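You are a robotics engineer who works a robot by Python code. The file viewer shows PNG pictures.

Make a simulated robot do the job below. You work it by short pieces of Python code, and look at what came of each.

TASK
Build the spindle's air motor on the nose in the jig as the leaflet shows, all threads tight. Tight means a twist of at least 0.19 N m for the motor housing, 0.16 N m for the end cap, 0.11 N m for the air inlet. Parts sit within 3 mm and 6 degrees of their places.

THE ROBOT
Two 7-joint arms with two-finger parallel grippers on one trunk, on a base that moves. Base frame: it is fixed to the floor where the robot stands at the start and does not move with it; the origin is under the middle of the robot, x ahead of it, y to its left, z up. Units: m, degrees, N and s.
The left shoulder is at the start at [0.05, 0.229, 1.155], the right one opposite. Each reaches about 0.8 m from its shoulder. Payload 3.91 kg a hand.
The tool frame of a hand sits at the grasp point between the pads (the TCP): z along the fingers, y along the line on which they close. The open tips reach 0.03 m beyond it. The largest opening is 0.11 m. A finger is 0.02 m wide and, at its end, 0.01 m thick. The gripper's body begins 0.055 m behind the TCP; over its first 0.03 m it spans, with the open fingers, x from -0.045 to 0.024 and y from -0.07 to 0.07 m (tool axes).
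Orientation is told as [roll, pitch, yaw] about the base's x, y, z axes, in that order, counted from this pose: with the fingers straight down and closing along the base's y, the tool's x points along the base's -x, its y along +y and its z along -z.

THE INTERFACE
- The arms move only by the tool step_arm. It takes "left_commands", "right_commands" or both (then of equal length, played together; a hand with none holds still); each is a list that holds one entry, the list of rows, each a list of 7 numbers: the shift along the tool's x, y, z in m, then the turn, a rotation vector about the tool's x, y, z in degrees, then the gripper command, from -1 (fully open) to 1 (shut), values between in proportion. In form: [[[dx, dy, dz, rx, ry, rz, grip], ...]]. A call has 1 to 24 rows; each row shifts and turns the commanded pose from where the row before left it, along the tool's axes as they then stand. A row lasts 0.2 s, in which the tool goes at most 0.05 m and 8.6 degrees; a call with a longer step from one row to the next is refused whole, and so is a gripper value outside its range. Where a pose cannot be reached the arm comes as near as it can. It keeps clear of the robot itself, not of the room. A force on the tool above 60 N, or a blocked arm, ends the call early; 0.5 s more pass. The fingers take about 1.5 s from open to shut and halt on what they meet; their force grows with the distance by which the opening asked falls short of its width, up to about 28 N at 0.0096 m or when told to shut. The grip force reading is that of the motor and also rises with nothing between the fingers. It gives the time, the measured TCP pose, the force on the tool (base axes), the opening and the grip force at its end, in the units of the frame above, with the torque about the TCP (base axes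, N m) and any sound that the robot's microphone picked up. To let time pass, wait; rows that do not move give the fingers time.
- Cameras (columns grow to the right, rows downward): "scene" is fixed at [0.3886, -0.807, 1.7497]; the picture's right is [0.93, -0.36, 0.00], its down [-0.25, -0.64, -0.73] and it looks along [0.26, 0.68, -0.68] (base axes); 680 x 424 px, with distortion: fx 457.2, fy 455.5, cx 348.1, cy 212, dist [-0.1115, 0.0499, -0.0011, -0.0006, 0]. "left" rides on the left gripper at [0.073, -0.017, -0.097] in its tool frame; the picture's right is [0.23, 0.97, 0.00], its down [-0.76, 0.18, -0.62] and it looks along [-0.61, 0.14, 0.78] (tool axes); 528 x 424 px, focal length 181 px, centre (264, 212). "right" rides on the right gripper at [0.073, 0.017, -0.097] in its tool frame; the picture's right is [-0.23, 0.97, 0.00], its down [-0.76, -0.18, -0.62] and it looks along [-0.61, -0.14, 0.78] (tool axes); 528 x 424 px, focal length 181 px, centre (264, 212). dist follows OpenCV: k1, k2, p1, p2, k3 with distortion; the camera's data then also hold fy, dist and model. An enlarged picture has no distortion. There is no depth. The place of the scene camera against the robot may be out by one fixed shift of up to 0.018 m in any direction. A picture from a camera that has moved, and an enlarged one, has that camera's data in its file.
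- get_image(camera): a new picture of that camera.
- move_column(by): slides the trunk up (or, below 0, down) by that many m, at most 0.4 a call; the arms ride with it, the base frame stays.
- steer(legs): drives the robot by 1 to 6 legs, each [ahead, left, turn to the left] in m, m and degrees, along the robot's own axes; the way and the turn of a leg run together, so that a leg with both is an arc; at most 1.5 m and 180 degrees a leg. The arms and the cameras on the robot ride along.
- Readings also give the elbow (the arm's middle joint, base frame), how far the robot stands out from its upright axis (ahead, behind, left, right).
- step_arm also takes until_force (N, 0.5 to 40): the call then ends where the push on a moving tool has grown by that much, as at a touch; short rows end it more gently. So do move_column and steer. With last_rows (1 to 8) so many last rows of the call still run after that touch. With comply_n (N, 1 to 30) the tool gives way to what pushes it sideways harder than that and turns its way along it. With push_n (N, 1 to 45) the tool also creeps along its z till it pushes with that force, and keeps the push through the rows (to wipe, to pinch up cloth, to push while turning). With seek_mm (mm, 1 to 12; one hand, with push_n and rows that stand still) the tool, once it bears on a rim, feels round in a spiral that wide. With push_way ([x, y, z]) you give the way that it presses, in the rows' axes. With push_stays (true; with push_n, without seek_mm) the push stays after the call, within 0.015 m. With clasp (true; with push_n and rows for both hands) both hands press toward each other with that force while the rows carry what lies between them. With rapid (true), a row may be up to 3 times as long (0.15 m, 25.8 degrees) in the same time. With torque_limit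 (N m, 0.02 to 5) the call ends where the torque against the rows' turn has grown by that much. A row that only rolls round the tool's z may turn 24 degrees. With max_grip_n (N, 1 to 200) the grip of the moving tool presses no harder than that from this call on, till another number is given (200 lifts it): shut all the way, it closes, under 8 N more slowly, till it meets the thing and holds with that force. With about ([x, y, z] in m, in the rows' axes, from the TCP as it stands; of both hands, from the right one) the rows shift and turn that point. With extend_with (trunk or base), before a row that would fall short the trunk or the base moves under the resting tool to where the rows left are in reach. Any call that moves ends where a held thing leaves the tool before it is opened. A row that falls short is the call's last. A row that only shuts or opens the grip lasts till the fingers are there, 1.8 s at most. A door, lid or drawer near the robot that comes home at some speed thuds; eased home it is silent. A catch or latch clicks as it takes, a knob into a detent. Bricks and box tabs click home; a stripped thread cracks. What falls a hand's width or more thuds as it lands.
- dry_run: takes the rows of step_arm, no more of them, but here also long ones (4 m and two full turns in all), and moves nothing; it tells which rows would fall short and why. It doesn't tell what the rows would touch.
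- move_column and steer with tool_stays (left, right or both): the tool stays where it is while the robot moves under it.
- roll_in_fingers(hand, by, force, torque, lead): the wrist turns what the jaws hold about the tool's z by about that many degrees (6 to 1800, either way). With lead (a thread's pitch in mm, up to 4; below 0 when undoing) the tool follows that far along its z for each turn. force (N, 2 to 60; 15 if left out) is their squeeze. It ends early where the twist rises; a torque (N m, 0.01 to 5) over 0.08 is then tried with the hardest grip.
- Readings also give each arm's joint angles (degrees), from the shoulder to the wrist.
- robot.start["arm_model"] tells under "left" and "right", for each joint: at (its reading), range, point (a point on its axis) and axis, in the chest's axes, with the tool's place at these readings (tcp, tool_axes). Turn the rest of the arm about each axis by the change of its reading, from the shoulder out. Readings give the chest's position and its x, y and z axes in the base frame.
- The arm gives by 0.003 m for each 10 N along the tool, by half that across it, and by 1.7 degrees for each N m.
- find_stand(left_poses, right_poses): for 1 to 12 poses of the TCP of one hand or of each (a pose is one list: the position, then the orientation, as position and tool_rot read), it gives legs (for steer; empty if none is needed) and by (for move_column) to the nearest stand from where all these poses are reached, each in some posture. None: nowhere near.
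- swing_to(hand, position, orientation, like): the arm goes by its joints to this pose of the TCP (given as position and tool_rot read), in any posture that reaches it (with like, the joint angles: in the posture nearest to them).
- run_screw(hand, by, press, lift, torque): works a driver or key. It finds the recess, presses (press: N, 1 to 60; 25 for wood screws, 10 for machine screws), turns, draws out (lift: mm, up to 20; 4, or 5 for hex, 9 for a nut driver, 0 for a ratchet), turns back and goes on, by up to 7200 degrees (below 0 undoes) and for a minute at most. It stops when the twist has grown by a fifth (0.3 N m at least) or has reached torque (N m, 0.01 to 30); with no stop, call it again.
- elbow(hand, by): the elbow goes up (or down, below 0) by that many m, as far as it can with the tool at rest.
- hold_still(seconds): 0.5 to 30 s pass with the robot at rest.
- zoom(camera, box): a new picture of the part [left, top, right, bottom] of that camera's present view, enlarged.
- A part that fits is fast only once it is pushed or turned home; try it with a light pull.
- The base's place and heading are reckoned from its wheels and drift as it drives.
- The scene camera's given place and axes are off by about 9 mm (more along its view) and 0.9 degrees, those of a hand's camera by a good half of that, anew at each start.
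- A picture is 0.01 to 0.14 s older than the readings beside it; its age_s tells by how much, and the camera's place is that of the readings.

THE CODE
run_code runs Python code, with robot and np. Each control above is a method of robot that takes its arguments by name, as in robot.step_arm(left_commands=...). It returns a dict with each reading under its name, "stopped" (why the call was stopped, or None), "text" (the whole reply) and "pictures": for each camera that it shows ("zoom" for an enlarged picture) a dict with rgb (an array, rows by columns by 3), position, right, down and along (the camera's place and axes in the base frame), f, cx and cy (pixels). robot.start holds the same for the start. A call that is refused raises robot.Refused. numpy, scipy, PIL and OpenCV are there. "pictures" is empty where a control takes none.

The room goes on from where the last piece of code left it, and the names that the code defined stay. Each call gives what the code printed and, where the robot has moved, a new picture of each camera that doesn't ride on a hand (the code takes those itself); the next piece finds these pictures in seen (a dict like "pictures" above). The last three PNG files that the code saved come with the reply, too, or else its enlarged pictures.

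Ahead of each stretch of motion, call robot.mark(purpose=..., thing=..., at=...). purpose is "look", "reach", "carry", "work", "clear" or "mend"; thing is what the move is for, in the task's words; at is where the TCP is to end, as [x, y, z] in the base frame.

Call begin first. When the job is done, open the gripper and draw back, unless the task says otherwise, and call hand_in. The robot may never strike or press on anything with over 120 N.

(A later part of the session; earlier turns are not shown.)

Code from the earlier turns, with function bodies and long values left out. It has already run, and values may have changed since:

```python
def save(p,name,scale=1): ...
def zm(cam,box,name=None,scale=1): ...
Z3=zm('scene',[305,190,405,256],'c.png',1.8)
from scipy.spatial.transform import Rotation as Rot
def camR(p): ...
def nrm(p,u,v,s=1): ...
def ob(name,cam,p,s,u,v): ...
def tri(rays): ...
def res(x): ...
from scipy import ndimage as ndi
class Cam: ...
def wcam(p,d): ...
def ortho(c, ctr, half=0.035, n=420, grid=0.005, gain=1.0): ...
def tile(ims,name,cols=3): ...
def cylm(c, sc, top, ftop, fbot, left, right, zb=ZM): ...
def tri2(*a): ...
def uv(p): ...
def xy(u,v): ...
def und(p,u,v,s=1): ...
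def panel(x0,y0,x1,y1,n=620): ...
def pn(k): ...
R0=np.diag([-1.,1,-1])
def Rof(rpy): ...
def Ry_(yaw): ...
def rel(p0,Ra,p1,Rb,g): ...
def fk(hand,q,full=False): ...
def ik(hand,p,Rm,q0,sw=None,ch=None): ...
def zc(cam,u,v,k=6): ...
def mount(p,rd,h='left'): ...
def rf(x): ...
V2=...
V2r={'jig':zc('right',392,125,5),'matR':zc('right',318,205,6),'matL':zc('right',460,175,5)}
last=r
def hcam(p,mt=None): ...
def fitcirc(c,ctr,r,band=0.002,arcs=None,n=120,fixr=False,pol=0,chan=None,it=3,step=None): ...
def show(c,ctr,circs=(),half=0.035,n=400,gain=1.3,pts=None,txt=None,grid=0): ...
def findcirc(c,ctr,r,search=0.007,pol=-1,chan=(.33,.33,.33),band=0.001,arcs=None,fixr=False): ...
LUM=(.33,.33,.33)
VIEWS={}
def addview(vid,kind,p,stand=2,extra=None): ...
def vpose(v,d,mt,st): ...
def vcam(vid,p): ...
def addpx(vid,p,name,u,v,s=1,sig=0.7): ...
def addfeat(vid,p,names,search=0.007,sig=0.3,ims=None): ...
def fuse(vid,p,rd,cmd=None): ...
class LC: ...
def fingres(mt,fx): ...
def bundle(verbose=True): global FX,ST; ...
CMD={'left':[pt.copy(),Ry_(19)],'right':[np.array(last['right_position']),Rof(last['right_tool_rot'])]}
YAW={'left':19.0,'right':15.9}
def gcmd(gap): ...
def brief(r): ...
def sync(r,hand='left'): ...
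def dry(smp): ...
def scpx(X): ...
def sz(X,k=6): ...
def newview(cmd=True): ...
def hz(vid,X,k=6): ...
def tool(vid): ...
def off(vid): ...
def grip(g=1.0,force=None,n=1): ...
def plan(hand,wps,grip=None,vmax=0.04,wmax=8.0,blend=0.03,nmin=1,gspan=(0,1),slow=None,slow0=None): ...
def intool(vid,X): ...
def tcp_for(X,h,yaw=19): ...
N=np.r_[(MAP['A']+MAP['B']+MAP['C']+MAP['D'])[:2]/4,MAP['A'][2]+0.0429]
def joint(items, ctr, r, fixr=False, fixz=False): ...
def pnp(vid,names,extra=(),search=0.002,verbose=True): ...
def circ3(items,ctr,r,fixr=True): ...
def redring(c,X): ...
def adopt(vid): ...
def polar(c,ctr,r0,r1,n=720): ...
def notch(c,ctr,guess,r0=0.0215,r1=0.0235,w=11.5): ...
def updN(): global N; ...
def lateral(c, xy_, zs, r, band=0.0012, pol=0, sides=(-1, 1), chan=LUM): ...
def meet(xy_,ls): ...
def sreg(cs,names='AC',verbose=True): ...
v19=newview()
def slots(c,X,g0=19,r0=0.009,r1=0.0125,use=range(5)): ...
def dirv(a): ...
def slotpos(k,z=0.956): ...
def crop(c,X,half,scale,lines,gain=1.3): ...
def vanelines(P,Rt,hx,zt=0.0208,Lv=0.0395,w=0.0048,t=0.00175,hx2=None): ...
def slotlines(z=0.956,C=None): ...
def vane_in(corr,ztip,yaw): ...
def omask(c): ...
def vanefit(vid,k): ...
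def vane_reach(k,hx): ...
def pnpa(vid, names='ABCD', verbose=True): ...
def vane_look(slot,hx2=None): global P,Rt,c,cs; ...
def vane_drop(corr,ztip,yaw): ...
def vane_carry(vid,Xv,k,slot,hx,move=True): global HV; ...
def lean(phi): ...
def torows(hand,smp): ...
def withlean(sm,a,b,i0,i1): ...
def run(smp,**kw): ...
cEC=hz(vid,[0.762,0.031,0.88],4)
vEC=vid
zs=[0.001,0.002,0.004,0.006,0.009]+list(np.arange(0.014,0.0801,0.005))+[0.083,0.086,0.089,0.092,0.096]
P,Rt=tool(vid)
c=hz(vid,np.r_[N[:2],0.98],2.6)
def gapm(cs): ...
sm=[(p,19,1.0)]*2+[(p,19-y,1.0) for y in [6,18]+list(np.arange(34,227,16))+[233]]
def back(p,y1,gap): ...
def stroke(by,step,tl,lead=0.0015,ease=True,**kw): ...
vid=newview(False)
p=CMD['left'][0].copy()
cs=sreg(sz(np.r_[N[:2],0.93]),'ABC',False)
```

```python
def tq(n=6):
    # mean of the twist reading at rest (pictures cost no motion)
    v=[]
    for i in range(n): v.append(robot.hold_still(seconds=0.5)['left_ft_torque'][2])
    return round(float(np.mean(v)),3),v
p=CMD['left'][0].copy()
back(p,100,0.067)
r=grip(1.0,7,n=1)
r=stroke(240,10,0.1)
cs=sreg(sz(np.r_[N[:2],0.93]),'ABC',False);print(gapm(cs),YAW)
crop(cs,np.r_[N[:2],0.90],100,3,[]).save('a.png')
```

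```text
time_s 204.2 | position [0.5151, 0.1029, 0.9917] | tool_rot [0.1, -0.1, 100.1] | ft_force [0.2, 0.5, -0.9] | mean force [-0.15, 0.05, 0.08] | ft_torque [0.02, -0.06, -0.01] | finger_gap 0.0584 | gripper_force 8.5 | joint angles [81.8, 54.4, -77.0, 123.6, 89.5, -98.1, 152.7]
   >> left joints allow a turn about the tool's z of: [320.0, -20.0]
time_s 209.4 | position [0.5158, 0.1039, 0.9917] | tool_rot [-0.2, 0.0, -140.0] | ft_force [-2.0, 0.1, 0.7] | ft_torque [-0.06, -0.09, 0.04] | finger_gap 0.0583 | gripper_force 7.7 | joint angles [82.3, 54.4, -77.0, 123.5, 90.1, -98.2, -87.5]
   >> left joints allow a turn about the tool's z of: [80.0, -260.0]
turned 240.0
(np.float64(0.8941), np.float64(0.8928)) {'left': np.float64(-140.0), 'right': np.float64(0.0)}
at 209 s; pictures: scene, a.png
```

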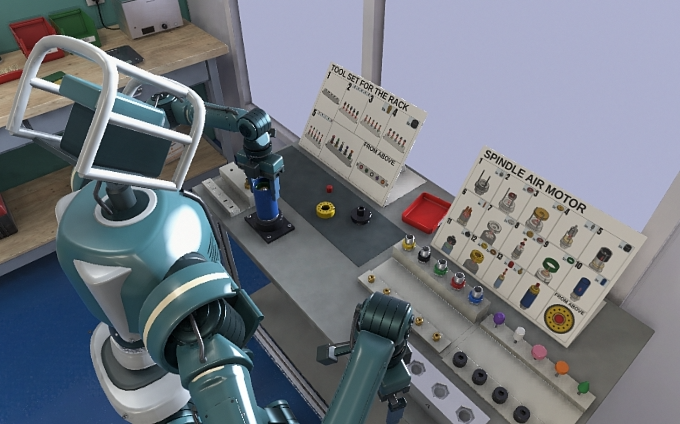

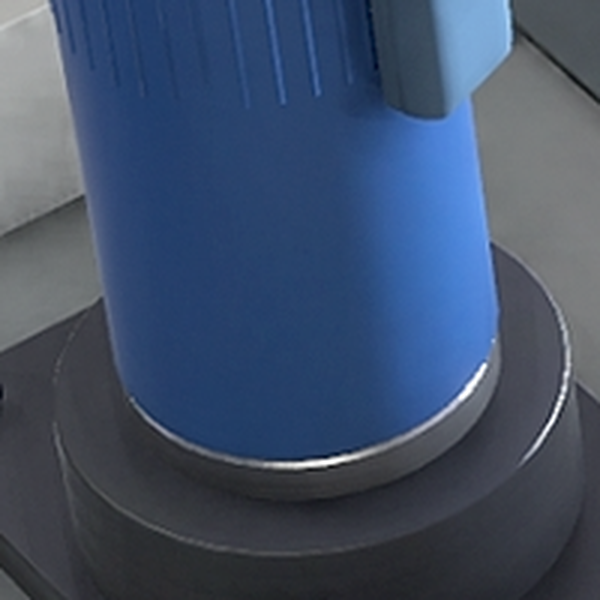

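```python
r=stroke(78,4,0.12)
cs=sreg(sz(np.r_[N[:2],0.93]),'ABC',False);print(gapm(cs),YAW)
crop(cs,np.r_[N[:2],0.90],100,3,[]).save('a.png')
```

```text
time_s 213.7 | position [0.5157, 0.1038, 0.9914] | tool_rot [0.1, 0.0, 142.0] | ft_force [-2.1, -2.0, -0.3] | ft_torque [0.01, -0.02, 0.08] | finger_gap 0.0583 | gripper_force 7.5 | joint angles [80.1, 54.4, -75.7, 123.6, 88.7, -98.4, -165.7]
   >> left joints allow a turn about the tool's z of: [0.0, -330.0]
turned 78.0
(np.float64(0.8939), np.float64(0.8927)) {'left': np.float64(-218.0), 'right': np.float64(0.0)}
at 214 s; pictures: scene, a.png
```

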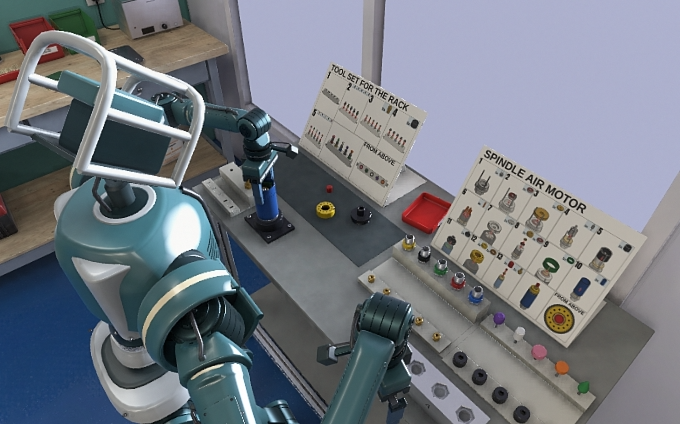

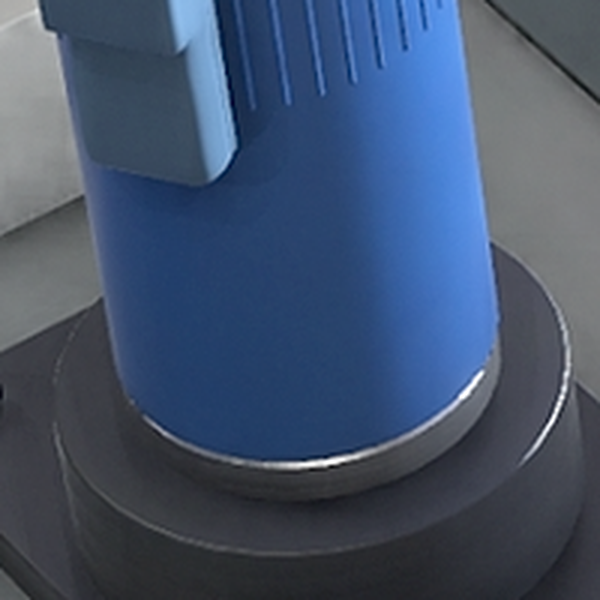

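```python
p=CMD['left'][0].copy();p[:2]+=[-0.0002,-0.0001]
back(p,70,0.067)
r=grip(1.0,9,n=1)
r=stroke(72,3,0.16)
print(tq(3))
cs=sreg(sz(np.r_[N[:2],0.93]),'ABC',False);print(gapm(cs),YAW)
```

```text
time_s 218.2 | position [0.515, 0.1031, 0.991] | tool_rot [0.0, -0.1, 70.2] | ft_force [-0.9, 0.2, -0.7] | mean force [-0.81, 0.41, 0.05] | ft_torque [0.0, -0.01, 0.0] | finger_gap 0.0588 | gripper_force 8.3 | joint angles [77.0, 53.9, -72.4, 123.7, 87.4, -100.1, 122.6]
   >> left joints allow a turn about the tool's z of: [290.0, -50.0]
time_s 223.8 | position [0.5151, 0.1029, 0.9908] | tool_rot [0.1, 0.1, -2.0] | ft_force [0.4, -0.7, -0.1] | ft_torque [0.01, -0.06, -0.03] | finger_gap 0.0587 | gripper_force 7.9 | joint angles [78.9, 54.1, -73.5, 123.6, 88.7, -99.8, 50.4]
   >> left joints allow a turn about the tool's z of: [220.0, -120.0]
turned 72.0
(-0.003, [0.02, -0.03, 0.0])
(np.float64(0.8937), np.float64(0.8926)) {'left': np.float64(-2.0), 'right': np.float64(0.0)}
at 225 s; pictures: scene, 513_zoom.png
```

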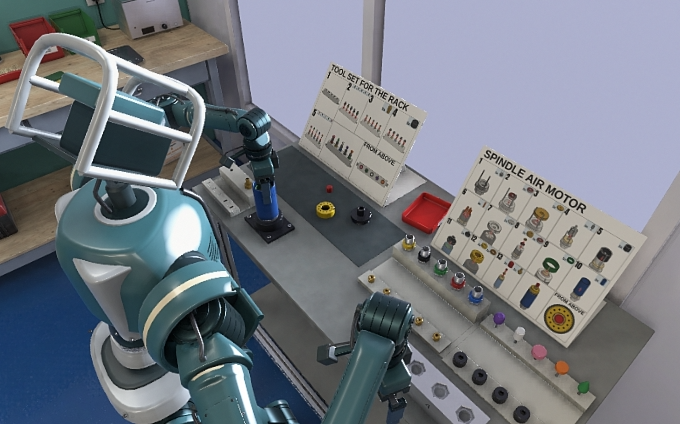

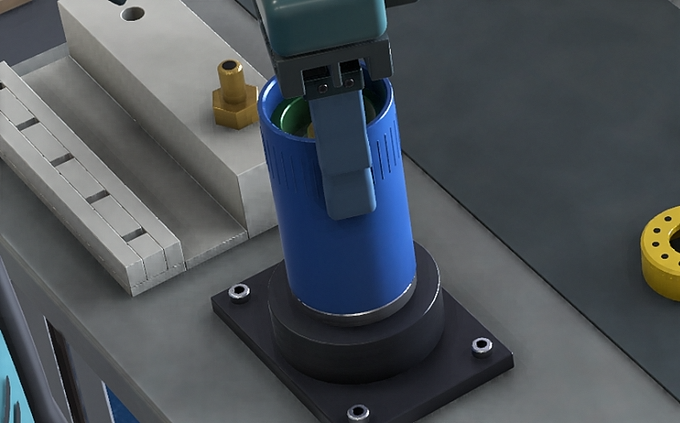

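```python
r=stroke(210,4.4,0.14)
cs=sreg(sz(np.r_[N[:2],0.93]),'ABC',False);print(gapm(cs),YAW)
crop(cs,np.r_[N[:2],0.90],100,3,[]).save('a.png')
```

```text
time_s 230.5 | position [0.5151, 0.1028, 0.9909] | tool_rot [0.0, -0.1, -106.9] | ft_force [-2.5, -0.6, -2.3] | ft_torque [-0.02, -0.06, 0.06] | finger_gap 0.0587 | gripper_force 8.3 | joint angles [78.4, 54.0, -73.9, 123.6, 88.1, -99.3, -54.6]
   >> left joints allow a turn about the tool's z of: [110.0, -220.0]
time_s 232.1 | position [0.5149, 0.1029, 0.9914] | tool_rot [0.0, 0.0, -128.5] | ft_force [0.1, -0.4, 0.4] | ft_torque [-0.03, 0.02, -0.11] | finger_gap 0.0588 | gripper_force 8.4 | joint angles [78.0, 54.1, -73.4, 123.7, 87.9, -99.6, -76.0]
   >> left joints allow a turn about the tool's z of: [90.0, -250.0]
   >> stopped in row 7 (left hand): the torque grew by the amount asked; the commanded pose is now the measured one
turned 126.5
(np.float64(0.8929), np.float64(0.8922)) {'left': np.float64(-128.5), 'right': np.float64(0.0)}
at 232 s; pictures: scene, a.png
```

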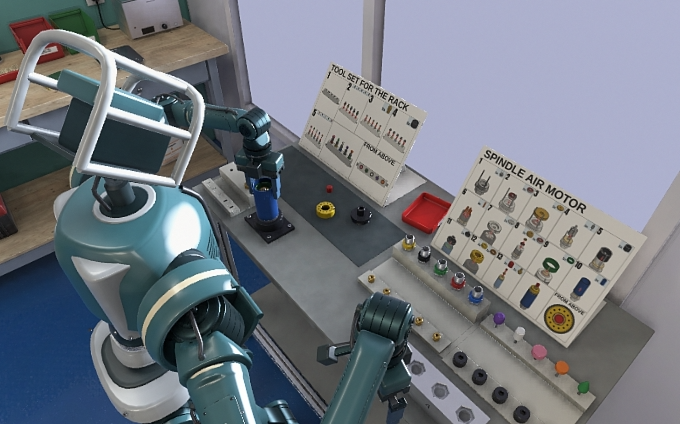

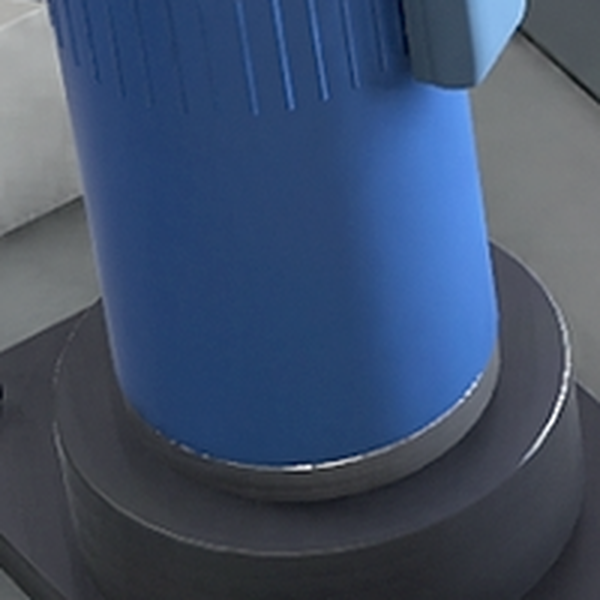

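```python
def nudge(a,n=2):
    p=CMD['left'][0].copy();y0=YAW['left'];r=run([(p,y0-a*k/n,1.0) for k in range(1,n+1)]+[(p,y0-a,1.0)],quiet=True)
    v=[r['left_ft_torque'][2]]+[robot.hold_still(seconds=0.5)['left_ft_torque'][2]]
    print('cmd %.1f read %.1f j7 %.1f'%(YAW['left'],r['left_tool_rot'][2],r['left_joint angles'][6]),v,r['left_ft_force'],[l for l in r['text'].split('\n') if 'sound' in l or 'crack' in l]);return np.mean(v)
for i in range(4):
    tz=nudge(0.5 if i else 0.4)
    if tz>0.2: break
```

```text
cmd -128.9 read -128.5 j7 -76.0 [0.03, 0.0] [0.8, 0.1, 2.9] []
cmd -129.4 read -128.8 j7 -76.5 [0.15, 0.15] [-0.5, 0.6, 3.0] []
cmd -129.9 read -129.2 j7 -76.8 [0.2, 0.17] [0.0, 0.2, 2.4] []
cmd -130.4 read -129.7 j7 -77.2 [0.11, 0.14] [0.7, -0.1, 2.1] []
at 237 s; pictures: scene
```

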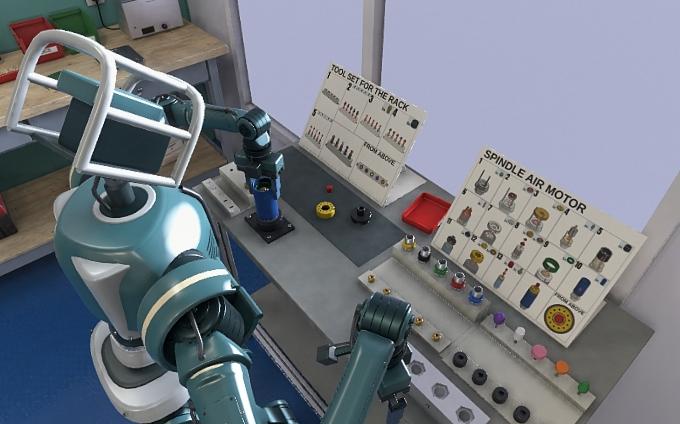

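```python
r=grip(1.0,200,n=1)
for a in (0.5,0.7,1.0):
    tz=nudge(a)
    if tz>0.25: break
```

```text
time_s 237.9 | position [0.5149, 0.1029, 0.991] | tool_rot [0.1, 0.1, -129.9] | ft_force [-0.7, 0.6, 3.2] | mean force [-0.08, -0.03, 2.82] | ft_torque [0.0, 0.03, 0.18] | finger_gap 0.0587 | gripper_force 27.6 | joint angles [77.9, 54.1, -73.4, 123.7, 87.8, -99.6, -77.5]
   >> left joints allow a turn about the tool's z of: [90.0, -250.0]
cmd -130.9 read -130.2 j7 -77.8 [0.17, 0.17] [-0.3, 1.2, 2.7] []
cmd -131.6 read -130.7 j7 -78.3 [0.2, 0.23] [1.4, 1.6, 2.3] []
cmd -132.6 read -131.8 j7 -79.5 [0.12, 0.19] [0.3, -0.3, 2.7] []
at 242 s; pictures: scene
```

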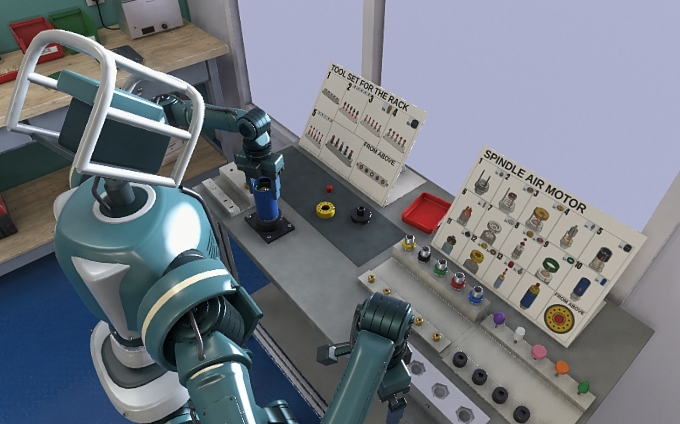

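```python
for a in (5,5,5,5):
    tz=nudge(a,4)
    if tz>0.26: break
```

```text
cmd -137.6 read -136.7 j7 -84.3 [0.33, 0.33] [-0.7, 0.4, 3.6] []
at 243 s; pictures: scene
```

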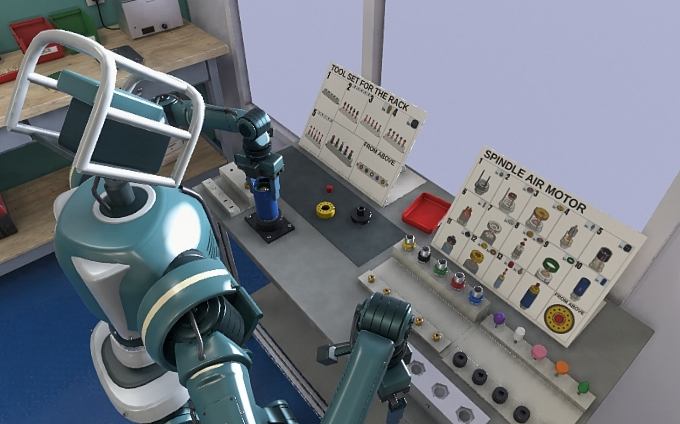

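```python
print([l for l in last['text'].split('\n') if not l.startswith(('left_','right_'))])
ec=np.array([0.7625,0.0305,0.873]);cs=sz(ec);cL2=vcam('L2',V2['matR']);cR2=vcam('R2',V2r['matR'])
c19=vcam(v19,VIEWS[v19]['p'])
nt=tri2((c19,200,87,1.3),(vcam('S',Z3),681,208,1.8),(vcam(vEC,VIEWS[vEC]['p']),522,221,1.3));print('nipple top',nt)
ec[:2]=nt[:2]
L_=[([[*nt[:2],z]+r_*dirv(a) for a in range(0,361,5)],col) for z,r_,col in [(nt[2],0.0115,(0,255,0)),(0.873,0.029,(0,255,255)),(0.863,0.0295,(255,255,0)),(0.8505,0.026,(255,0,255))]]
tile([crop(cs,ec,90,3.6,L_,2),crop(cEC,ec,180,1.8,L_,2)],'a.png')
```

```text
['time_s: 242.6', "left joints allow a turn about the tool's z of: [80.0, -250.0]", 'trunk travel left (down, up): [-0.388, 0.115]', 'robot x, y, heading: [0.2125, -0.1919, 16.3]', 'stands out: [0.454, 0.295, 0.533, 0.591]', 'chest position: [0.2128, -0.1926, 1.1685]', 'chest axes: [[0.961, 0.2766, 0.0002], [-0.2766, 0.961, 0.0001], [-0.0001, -0.0001, 1.0]]', 'stops so far: 1']
nipple top [0.7628 0.03   0.893 ]
at 243 s; pictures: a.png
```

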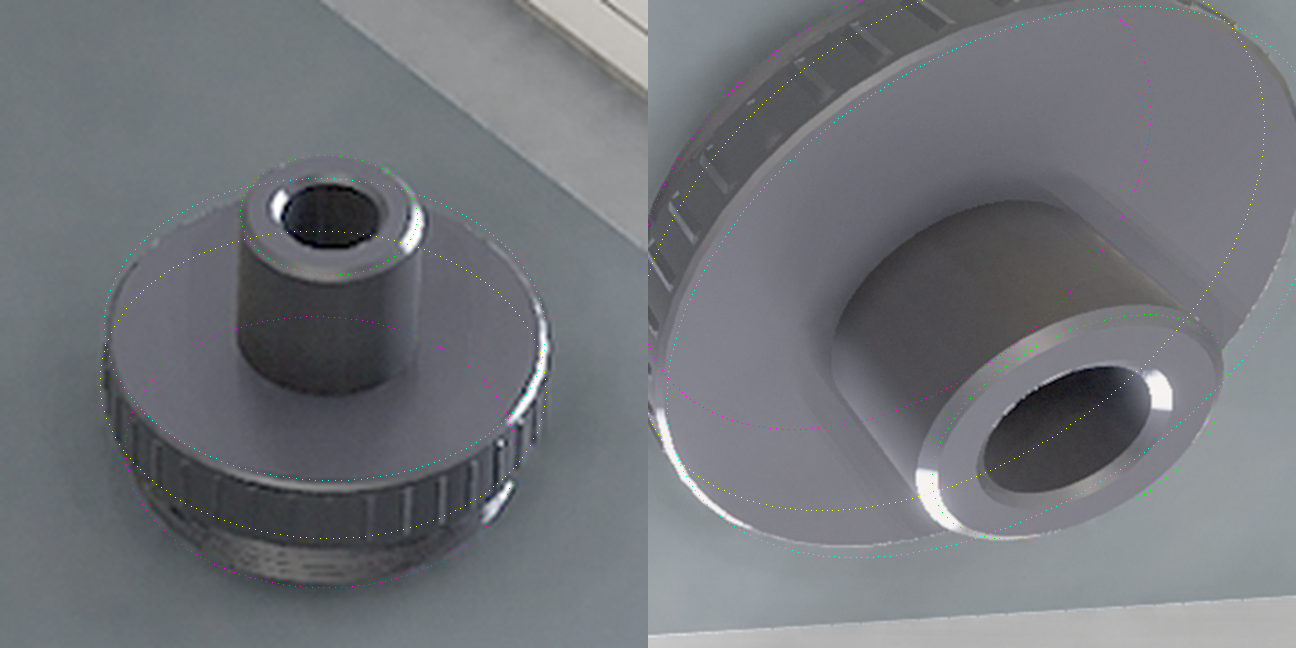

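```python
ec=np.array([0.7626,0.030,0.872]);p=CMD['left'][0].copy();y0=YAW['left']
robot.mark(purpose='clear',thing='motor housing',at=[float(p[0]),float(p[1]),1.05])
run([(p,y0,gcmd(0.068))]*2,quiet=True)
robot.mark(purpose='reach',thing='end cap',at=[float(ec[0]),float(ec[1]),0.893])
sm=plan('left',[(p[0],p[1],1.055,y0+25),(ec[0]-0.03,ec[1]+0.008,1.02,-15),(ec[0],ec[1],0.96,12),(ec[0],ec[1],0.92,19)],blend=0.02,wmax=8.5,vmax=0.045,slow=(0.01,0.018));print(len(sm))
if 'every' in dry(sm):
    run(sm);vid=newview();c=hz(vid,ec,3.6);P,Rt=tool(vid);print(off(vid))
    show(c,ec,[(ec,0.029),(ec,0.012),(ec+[0,0,0.02],0.0072)],half=0.036,n=600,grid=0.005,gain=2).save('a.png')
    cs=sreg(sz(np.r_[N[:2],0.955]),'ABC',False);crop(cs,np.r_[N[:2],0.96],140,2.2,[]).save('b.png')
    print('scene housing',lateral(cs,N,np.linspace(0.97,0.99,12),0.0295,band=0.0015),lateral(cs,N,np.linspace(0.90,0.92,12),0.0295,band=0.0015))
    ht,rr,e,E=findcirc(cs,np.r_[N[:2],0.9965],0.0293,0.002,-1,(-1,0,1));print(ht-N,rr)
```

```text
21
dry: every row is in reach
time_s 248.5 | position [0.7623, 0.0319, 0.918] | tool_rot [0.0, 0.3, 19.6] | ft_force [-0.2, 0.3, 0.7] | ft_torque [-0.03, 0.01, -0.04] | finger_gap 0.0678 | gripper_force 0.1 | joint angles [80.8, 7.9, -81.3, 51.1, 78.5, -90.1, 45.9]
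   >> left joints allow a turn about the tool's z of: [210.0, -130.0]
[-0.      0.0011 -0.0014]
scene housing (array([-0.9898,  0.1421]), np.float64(0.0002599999999999998), np.float64(0.029720000000000003)) (array([-0.9898,  0.1421]), np.float64(-0.0001499999999999991), np.float64(0.02921))
[-0.0003 -0.0007  0.0901] 0.029487294903140653
at 249 s; pictures: scene, a.png, b.png
```

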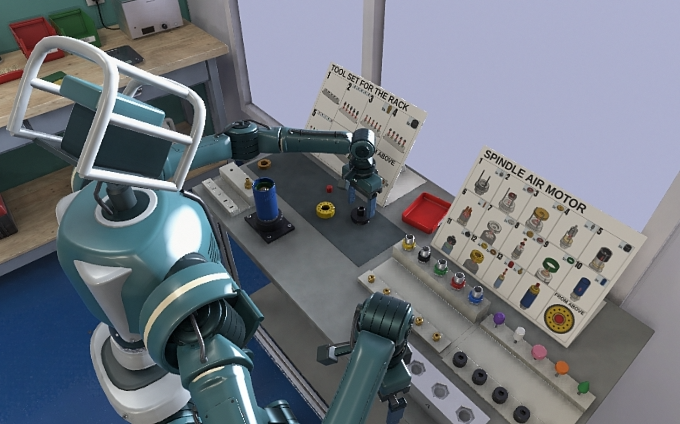

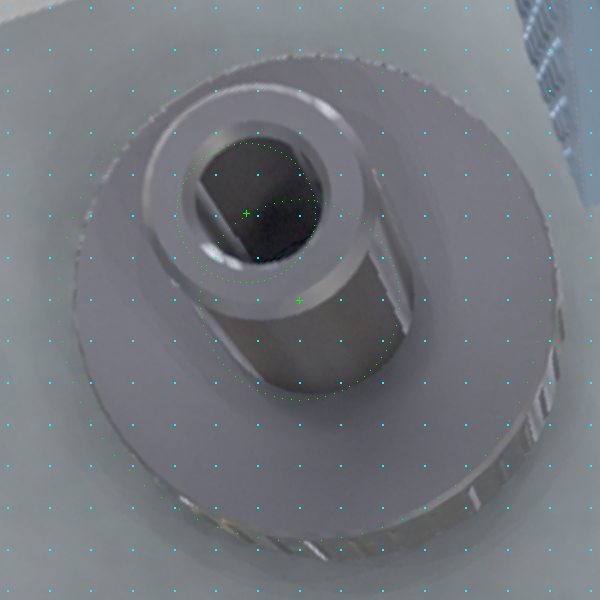

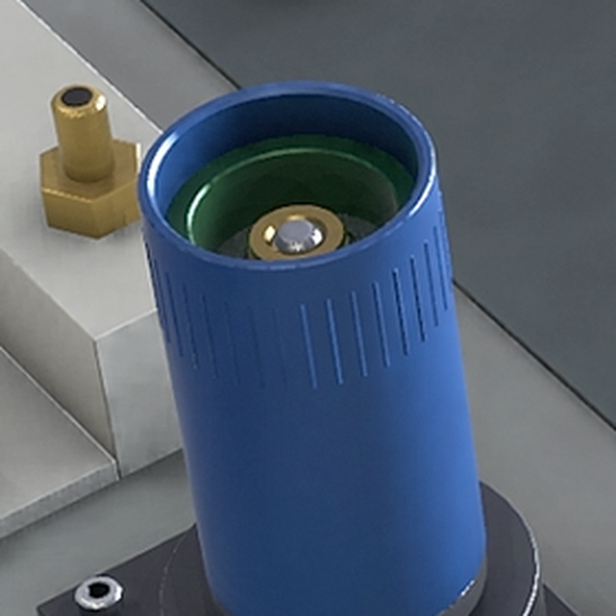

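```python
VIEWS[vid]['d'][:]=0
fuse(vid,VIEWS[vid]['p'],last,None);print([ (x-CMD['left'][0]).round(4) for x in VIEWS[vid]['raw'][0]],[Rot.from_matrix(x@R0).as_euler('xyz',degrees=True).round(2) for x in VIEWS[vid]['raw'][1]])
pnp(vid,['cover'],search=0.004);P,Rt=tool(vid);print(P)
c=vcam(vid,c.p);cs=sz(ec)
_,_,e,E1=findcirc(c,ec+[0,0,0.021],0.0075,0.003,0,LUM,band=0.0004);_,_,e2,E2=findcirc(cs,ec+[0,0,0.021],0.0075,0.002,0,LUM,band=0.0004)
print('nipple',joint([(c,E1),(cs,E2)],ec+[0,0,0.021],0.0075))
a=lateral(c,ec,np.linspace(0.876,0.888,10),0.012,band=0.003);b=lateral(cs,ec,np.linspace(0.882,0.889,10),0.012,band=0.002);print(a,b,meet(ec,[a,b]))
X=np.r_[meet(ec,[a,b]),0.872]
L_=[([[*X[:2],z]+r_*dirv(a) for a in range(0,361,5)],col) for z,r_,col in [(0.893,0.011,(0,255,0)),(0.872,0.029,(0,255,255)),(0.862,0.0295,(255,255,0))]]
tile([crop(cs,ec,90,3.4,L_,2),crop(c,ec,190,1.6,L_,2)],'a.png')
```

```text
[array([ 0.0004,  0.0015, -0.0026]), array([-0.0003,  0.0019, -0.002 ])] [array([-0.02,  0.42, 19.63]), array([ 0. ,  0.3, 19.6])]
L54 d [ 0.27  0.39  0.23  0.36 -0.16 -0.15] res [0.  0.1]
[0.7629 0.0322 0.918 ]
nipple (array([0.763 , 0.0291, 0.8944]), np.float64(0.0075388988145344985))
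(array([-0.5197,  0.8544]), np.float64(-0.0012800000000000034), np.float64(0.011620000000000007)) (array([-0.9139,  0.406 ]), np.float64(0.000590000000000002), np.float64(0.010810000000000002)) [0.7608 0.0274]
at 249 s; pictures: a.png
```

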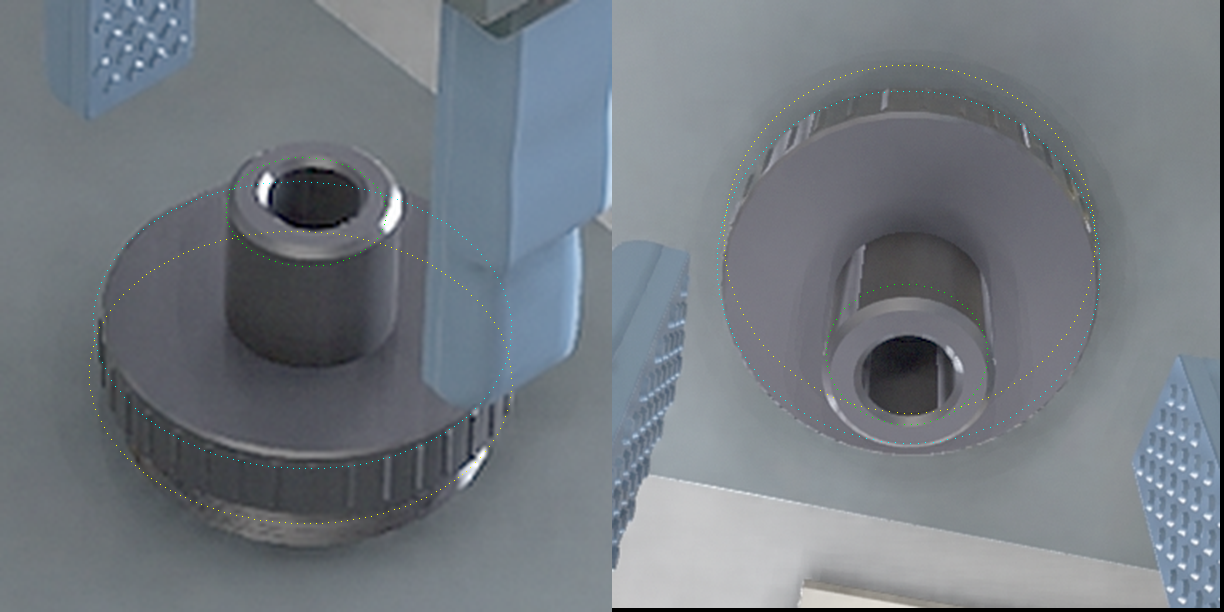

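```python
adopt(vid);CMD['left'][1]=Rof([-0.03,0.28,19.6]);YAW['left']=19.6
ec=np.array([0.763,0.0291,0.8725])
run(plan('left',[(ec[0],ec[1],0.908,19),(ec[0],ec[1],0.8937,19)],vmax=0.02),quiet=True);r=grip(1.0)
vid=newview();P,Rt=tool(vid);c=hz(vid,P+[0,0,-0.01],3.3)
ctr,rr,e,E1=findcirc(c,P+[0,0,0.0007],0.0075,0.002,0,LUM,band=0.0004);print('nipple in tool',intool(vid,ctr),rr)
show(c,P-[0,0,0.0212],[(P-[0,0,0.0212],0.029),(ctr,rr)],half=0.036,n=500,grid=0.005,gain=2).save('b.png')
p=CMD['left'][0].copy();T=np.r_[N[:2],0.9965+0.004+0.0432]+[0.0002,0,0]
sm=plan('left',[(p[0],p[1],1.0,19),(p[0]-0.1,p[1]+0.03,1.07,19),(T[0],T[1],1.085,19),(*T,19)],blend=0.03,slow=(0.01,0.012));print(len(sm),T)
robot.mark(purpose='carry',thing='end cap',at=[float(T[0]),float(T[1]),1.032])
run(sm)
vid=newview();pnpa(vid);P,Rt=tool(vid);print(P,off(vid),Rot.from_matrix(Rt@R0).as_euler('xyz',degrees=True))
cs=sz(np.r_[N[:2],1.0]);c=hz(vid,P-[0,0,0.025],2.8)
tile([crop(c,P-[0,0,0.025],210,1.45,[],1.8),crop(cs,np.r_[N[:2],1.005],100,3,[],1.8)],'a.png')
```

```text
adopt [ 0.26  2.16 -1.99] rot [ 0.01  0.35 19.61]
time_s 250.5 | position [0.7623, 0.0278, 0.8932] | tool_rot [0.3, -0.3, 18.5] | ft_force [1.1, 1.5, -0.4] | mean force [-0.25, 0.26, 0.08] | ft_torque [0.01, 0.05, -0.01] | finger_gap 0.0567 | gripper_force 28.1 | joint angles [78.6, 7.1, -82.0, 50.2, 76.8, -87.7, 45.1]
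   >> left joints allow a turn about the tool's z of: [210.0, -130.0]
nipple in tool [ 0.0001  0.     -0.0007] 0.007385412633350558
14 [0.5154 0.1029 1.0437]
time_s 253.8 | position [0.515, 0.103, 1.0439] | tool_rot [0.3, -0.3, 18.5] | ft_force [1.1, -0.6, -0.9] | ft_torque [0.02, -0.01, 0.0] | finger_gap 0.0567 | gripper_force 27.7 | joint angles [94.4, 53.9, -79.6, 121.8, 99.3, -100.5, 71.4]
   >> left joints allow a turn about the tool's z of: [240.0, -100.0]
bolts ABC L56 d [ 0.92  0.12 -0.58  0.33 -0.67 -2.64] res [-0.4  0.7  0.3 -0.3  0.  -0.3]
[0.5161 0.1031 1.0434] [ 0.0007  0.0002 -0.0003] [ 0.2109 -0.2075 18.5559]
at 254 s; pictures: scene, b.png, a.png
```

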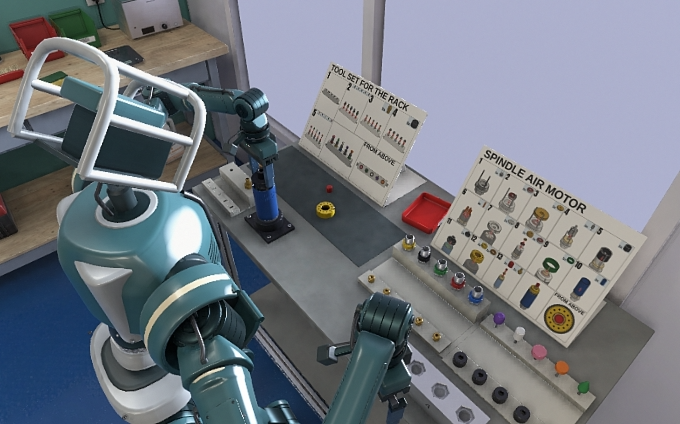

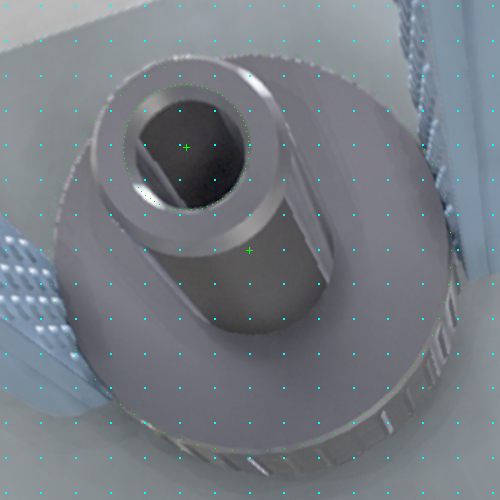

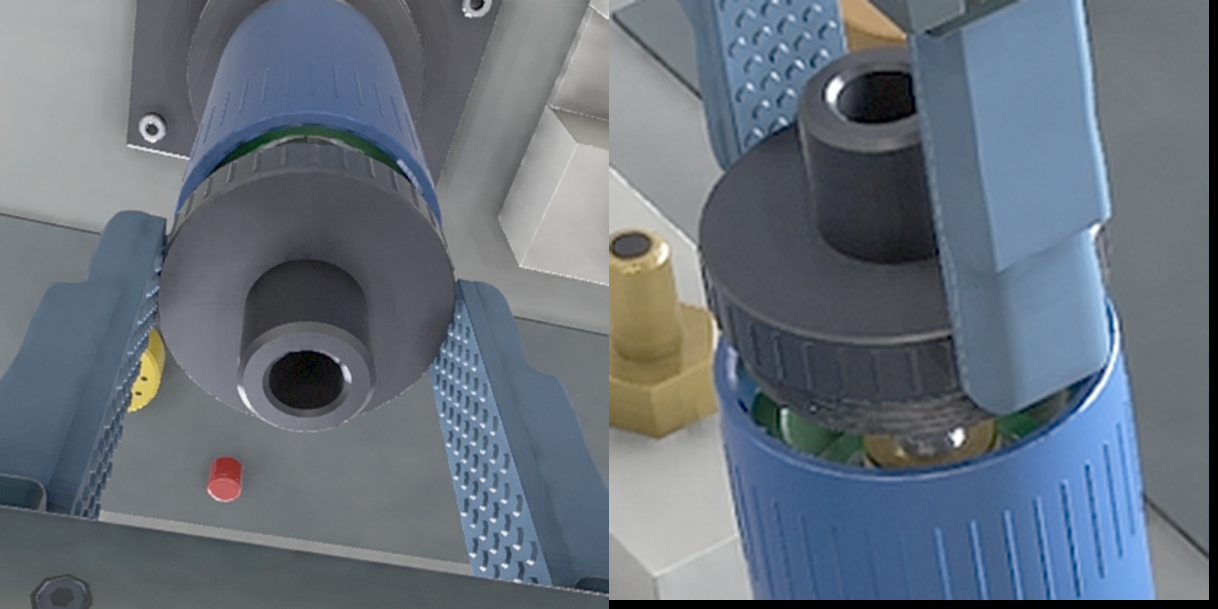

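```python
zt=P[2]+0.0007
print('scene housing',lateral(cs,N,np.linspace(0.975,0.992,12),0.0295,band=0.0015),lateral(cs,N,np.linspace(0.94,0.96,12),0.0295,band=0.0015))
print('scene rim L',lateral(cs,N,np.linspace(P[2]-0.029,P[2]-0.023,8),0.029,band=0.002,sides=(1,)))
c=hz(vid,P,5);ch,rr,e,E1=findcirc(c,np.r_[N[:2],zt],0.0075,0.002,0,LUM,band=0.0004);print('hand nipple',ch-N,rr)
cq,rr,e,E2=findcirc(cs,ch,0.0074,0.002,0,LUM,band=0.0004,arcs=[(60,270)],fixr=True);print('scene nipple',cq-N)
print('joint',joint([(c,E1),(cs,E2)],ch,0.0074)[0]-N)
c=hz(vid,P-[0,0,0.045],3);print('hand housing',lateral(c,N,np.linspace(0.95,0.98,12),0.0318,band=0.0015))
ht,rr,e,E=findcirc(c,np.r_[N[:2],0.9965],0.0293,0.002,0,(-1,0,1),arcs=[(150,250)],fixr=True);print(ht-N)
tile([show(c,np.r_[N[:2],0.9965],[(np.r_[N[:2],0.9965],0.029),(np.r_[N[:2],0.9955],0.0264)],half=0.036,n=560,gain=1.8),show(cs,np.r_[N[:2],zt],[(np.r_[N[:2],zt],0.0075),(np.r_[N[:2],zt-0.022],0.0285),(np.r_[N[:2],0.9965],0.029)],half=0.045,n=560,gain=1.8)],'a.png')
```

```text
scene housing (array([-0.9898,  0.1421]), np.float64(0.00014000000000000123), np.float64(0.029660000000000002)) (array([-0.9898,  0.1421]), np.float64(-1.0000000000001327e-05), np.float64(0.029450000000000004))
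scene rim L (array([-0.9898,  0.1421]), np.float64(-0.00043999999999999595), np.float64(0.0))
hand nipple [0.0008 0.0001 0.1377] 0.007387813811759497
scene nipple [ 0.0003 -0.001   0.1377]
joint [0.0014 0.0006 0.1365]
hand housing (array([-0.5278,  0.8493]), np.float64(3.999999999999837e-05), np.float64(0.031540000000000006))
[0.0011 0.0029 0.0901]
at 254 s; pictures: a.png
```

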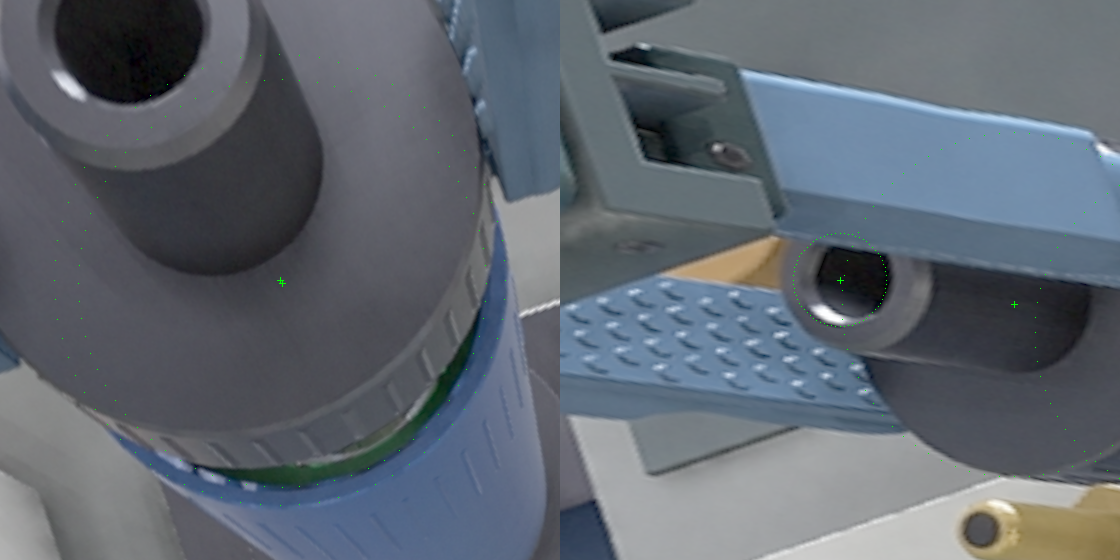

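```python
adopt(vid);CMD['left'][1]=Rof([0.22,-0.25,18.5]);YAW['left']=18.5;p=CMD['left'][0]+[-0.0005,0.00025,0]
zs=[0.0005,0.001,0.003,0.005,0.007,0.009,0.011,0.013,0.015]
r=run([(p-[0,0,z],19,1.0) for z in zs],until_force=5)
vid=newview(False);pnpa(vid);P,Rt=tool(vid);print(P,'flange bottom',P[2]-0.0317,Rot.from_matrix(Rt@R0).as_euler('xyz',degrees=True))
cs=sz(np.r_[N[:2],1.0]);c=hz(vid,P-[0,0,0.025],2.8)
tile([crop(c,P-[0,0,0.025],210,1.45,[],1.8),crop(cs,np.r_[N[:2],1.005],100,3,[],1.8)],'a.png')
```

```text
adopt [ 0.7   0.18 -0.25] rot [ 0.21 -0.21 18.56]
time_s 255.9 | position [0.5152, 0.1039, 1.0351] | tool_rot [0.0, 0.0, 19.1] | ft_force [0.2, -0.9, 0.4] | ft_torque [0.12, 0.05, -0.01] | finger_gap 0.0567 | gripper_force 27.5 | joint angles [93.2, 54.3, -80.0, 122.2, 98.4, -99.6, 71.7]
   >> left joints allow a turn about the tool's z of: [240.0, -100.0]
   >> stopped in row 8 (left hand): the force on the tool changed by as much as was asked; the commanded pose now lies on the row's line, as far along as the tool got
bolts ABC L57 d [-0.3  -0.26  0.32 -0.14  0.37 -0.78] res [ 0.1  0.3 -0.1 -0.3  0.  -0. ]
[0.5151 0.1031 1.0349] flange bottom 1.0031965018156446 [ 0.0113  0.0356 19.0575]
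at 256 s; pictures: scene, a.png
```

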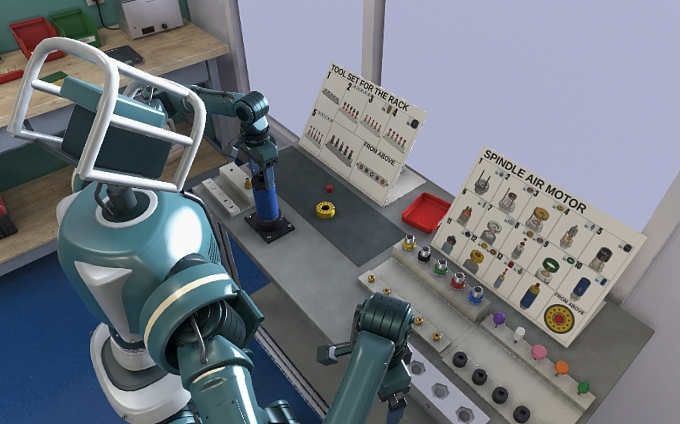

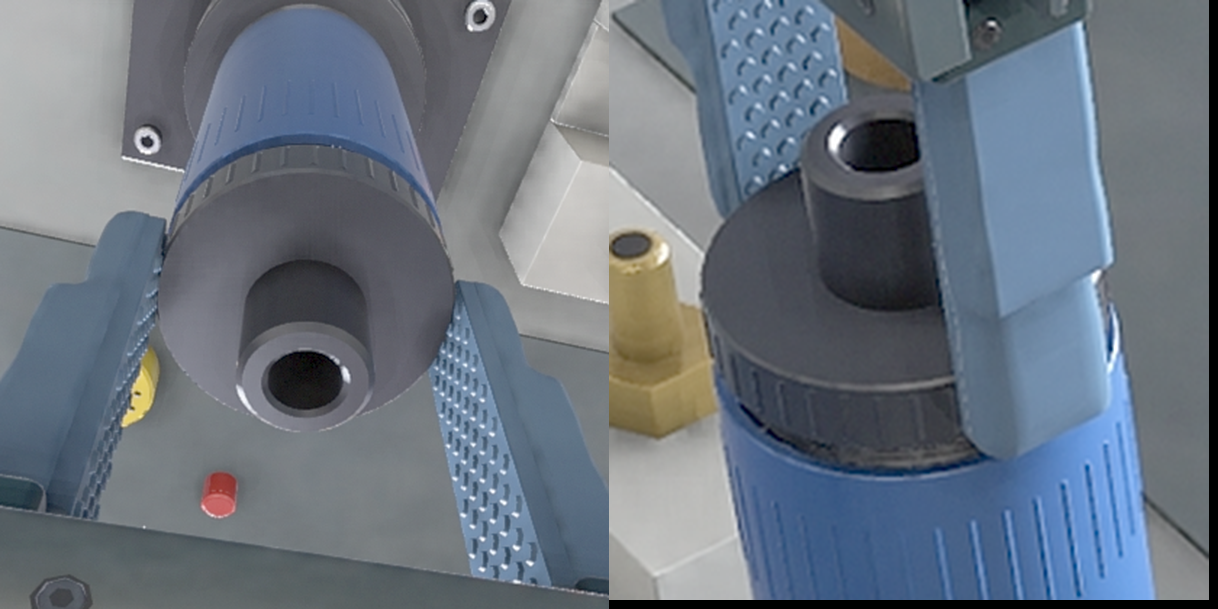

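```python
def captop(z0):
    cs=sz(np.r_[N[:2],1.0]);d=(cs.t-N)[:2];d/=np.linalg.norm(d);zs=np.arange(0.988,1.02,0.0001);out=[]
    for a0 in (-0.9,-0.6,-0.3,0,0.3,0.6,0.9):
        o=[]
        for a in np.linspace(a0-0.12,a0+0.12,7):
            e=np.array([d[0]*np.cos(a)-d[1]*np.sin(a),d[0]*np.sin(a)+d[1]*np.cos(a)]);o.append(cs.samp(cs.proj(np.c_[np.tile(N[:2]+0.0288*e,(len(zs),1)),zs])))
        I=np.mean(o,0);w=np.abs(zs-z0)<0.003;Lm=I[:,0]-ndi.gaussian_filter1d(I[:,0],15);out.append(round(float(zs[w][Lm[w].argmax()]),4))
    return cs,out
adopt(vid);print(captop(1.0135)[1]);p=CMD['left'][0].copy()
robot.mark(purpose='work',thing='end cap',at=[float(p[0]),float(p[1]),1.029])
sm=[(p,19,1.0)]*2+[(p,19-y,1.0) for y in [6,18]+list(np.arange(34,227,16))+[233]]
r=run(sm,push_n=4,torque_limit=0.12)
cs,o=captop(1.0125);print(o);crop(cs,np.r_[N[:2],1.005],100,3,[],1.8).save('a.png')
```

```text
adopt [-0.11 -0.77 -0.2 ] rot [ 0.01  0.04 19.06]
[1.0128, 1.0126, 1.0126, 1.0128, 1.0145, 1.0156, 1.0144]
time_s 260.0 | position [0.5156, 0.1035, 1.0353] | tool_rot [0.1, 0.0, 146.1] | ft_force [-2.6, 1.1, 0.0] | ft_torque [0.01, 0.01, 0.02] | finger_gap 0.0567 | gripper_force 27.7 | joint angles [81.9, 52.4, -67.0, 122.3, 94.8, -106.6, -160.3]
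   >> left joints allow a turn about the tool's z of: [10.0, -330.0]
[1.0096, 1.0152, 1.0121, 1.0118, 1.0117, 1.0118, 1.0119]
at 260 s; pictures: scene, a.png
```

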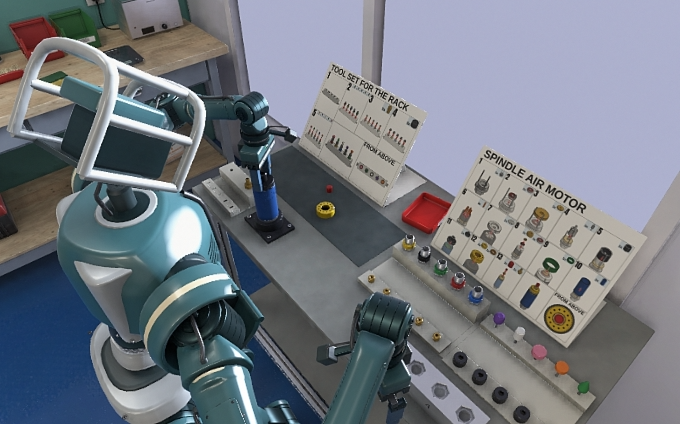

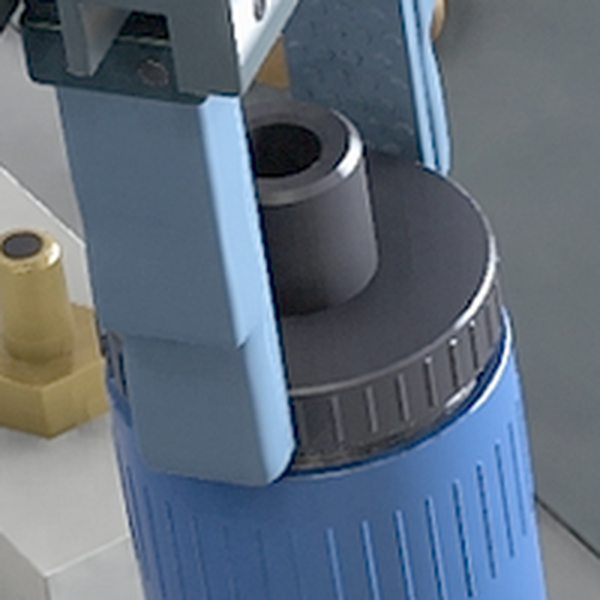

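```python
p=CMD['left'][0].copy();p[:2]+=[-0.0003,0.0001];p[2]=1.0342
for i in range(2):
    back(p,100,0.066)
    r=grip(1.0,8,n=1)
    r=stroke(308,22,0.1)
    cs,o=captop(1.0105-0.0013*i);print(o)
    p=CMD['left'][0].copy()
    if r['stopped']: break
crop(cs,np.r_[N[:2],1.005],100,3,[],1.8).save('a.png')
```

```text
time_s 264.8 | position [0.5161, 0.1024, 1.0323] | tool_rot [-0.1, 0.0, 100.3] | ft_force [1.0, -0.1, 0.0] | mean force [0.16, -0.31, -0.13] | ft_torque [-0.02, -0.01, -0.01] | finger_gap 0.0567 | gripper_force 8.0 | joint angles [94.2, 54.4, -81.1, 122.3, 98.7, -99.1, 153.0]
   >> left joints allow a turn about the tool's z of: [320.0, -20.0]
time_s 268.0 | position [0.5138, 0.1029, 1.0311] | tool_rot [-0.2, 0.1, 152.2] | ft_force [-0.1, 0.5, 0.3] | ft_torque [-0.01, 0.06, 0.05] | finger_gap 0.0567 | gripper_force 8.5 | joint angles [86.3, 53.4, -72.1, 122.5, 96.2, -103.7, -154.4]
   >> left joints allow a turn about the tool's z of: [10.0, -320.0]
turned 308.0
[1.0122, 1.0077, 1.0087, 1.0104, 1.0105, 1.0106, 1.0108]
time_s 272.7 | position [0.5139, 0.1032, 1.0313] | tool_rot [-0.1, 0.1, 100.3] | ft_force [0.4, 0.4, -0.2] | mean force [-0.14, 0.01, 0.27] | ft_torque [-0.02, 0.04, 0.04] | finger_gap 0.0575 | gripper_force 8.3 | joint angles [92.4, 54.6, -80.4, 122.7, 97.4, -98.8, 153.0]
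   >> left joints allow a turn about the tool's z of: [320.0, -20.0]
time_s 276.7 | position [0.5142, 0.1028, 1.0292] | tool_rot [0.2, -0.1, 152.0] | ft_force [-0.4, -0.5, 0.8] | ft_torque [0.04, -0.03, 0.04] | finger_gap 0.0575 | gripper_force 8.7 | joint angles [83.7, 53.4, -71.1, 122.6, 94.6, -103.6, -154.9]
   >> left joints allow a turn about the tool's z of: [10.0, -320.0]
turned 308.0
[1.0101, 1.0098, 1.0064, 1.0092, 1.0093, 1.0074, 1.0096]
at 277 s; pictures: scene, a.png
```

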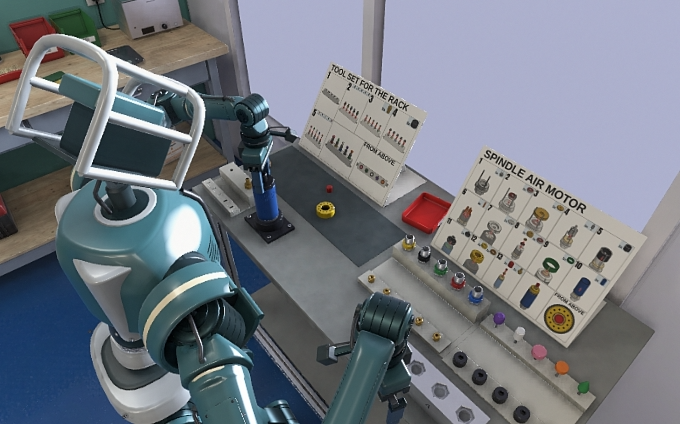

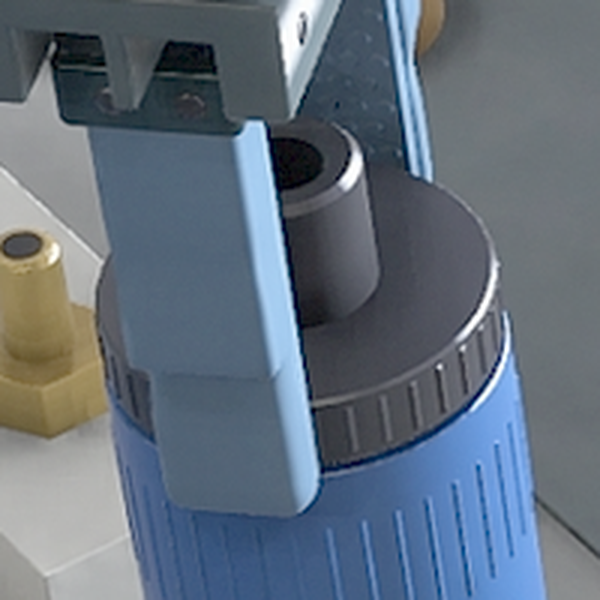

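```python
p=CMD['left'][0].copy();p[2]+=0.002
back(p,100,0.066)
r=grip(1.0,8,n=1)
r=stroke(308,9,0.09)
cs,o=captop(1.0082);print(o);crop(cs,np.r_[N[:2],1.005],100,3,[],1.8).save('a.png')
```

```text
time_s 281.0 | position [0.5154, 0.1041, 1.0323] | tool_rot [0.0, 0.2, 100.2] | ft_force [-0.4, 0.1, 0.1] | mean force [0.42, -0.24, 0.33] | ft_torque [0.01, 0.04, -0.08] | finger_gap 0.0578 | gripper_force 8.0 | joint angles [91.1, 54.7, -79.3, 122.7, 96.9, -99.2, 152.9]
   >> left joints allow a turn about the tool's z of: [320.0, -20.0]
time_s 286.6 | position [0.5157, 0.1035, 1.0321] | tool_rot [-0.2, -0.2, -111.0] | ft_force [0.0, 0.9, 0.3] | ft_torque [0.01, 0.03, -0.03] | finger_gap 0.0575 | gripper_force 7.8 | joint angles [83.5, 53.6, -71.6, 122.7, 94.2, -103.1, -58.0]
   >> left joints allow a turn about the tool's z of: [110.0, -230.0]
   >> stopped in row 24 (left hand): the torque grew by the amount asked; the commanded pose is now the measured one
turned 211.0
[1.0084, 1.0082, 1.0082, 1.0083, 1.0084, 1.0063, 1.0085]
at 287 s; pictures: scene, a.png
```

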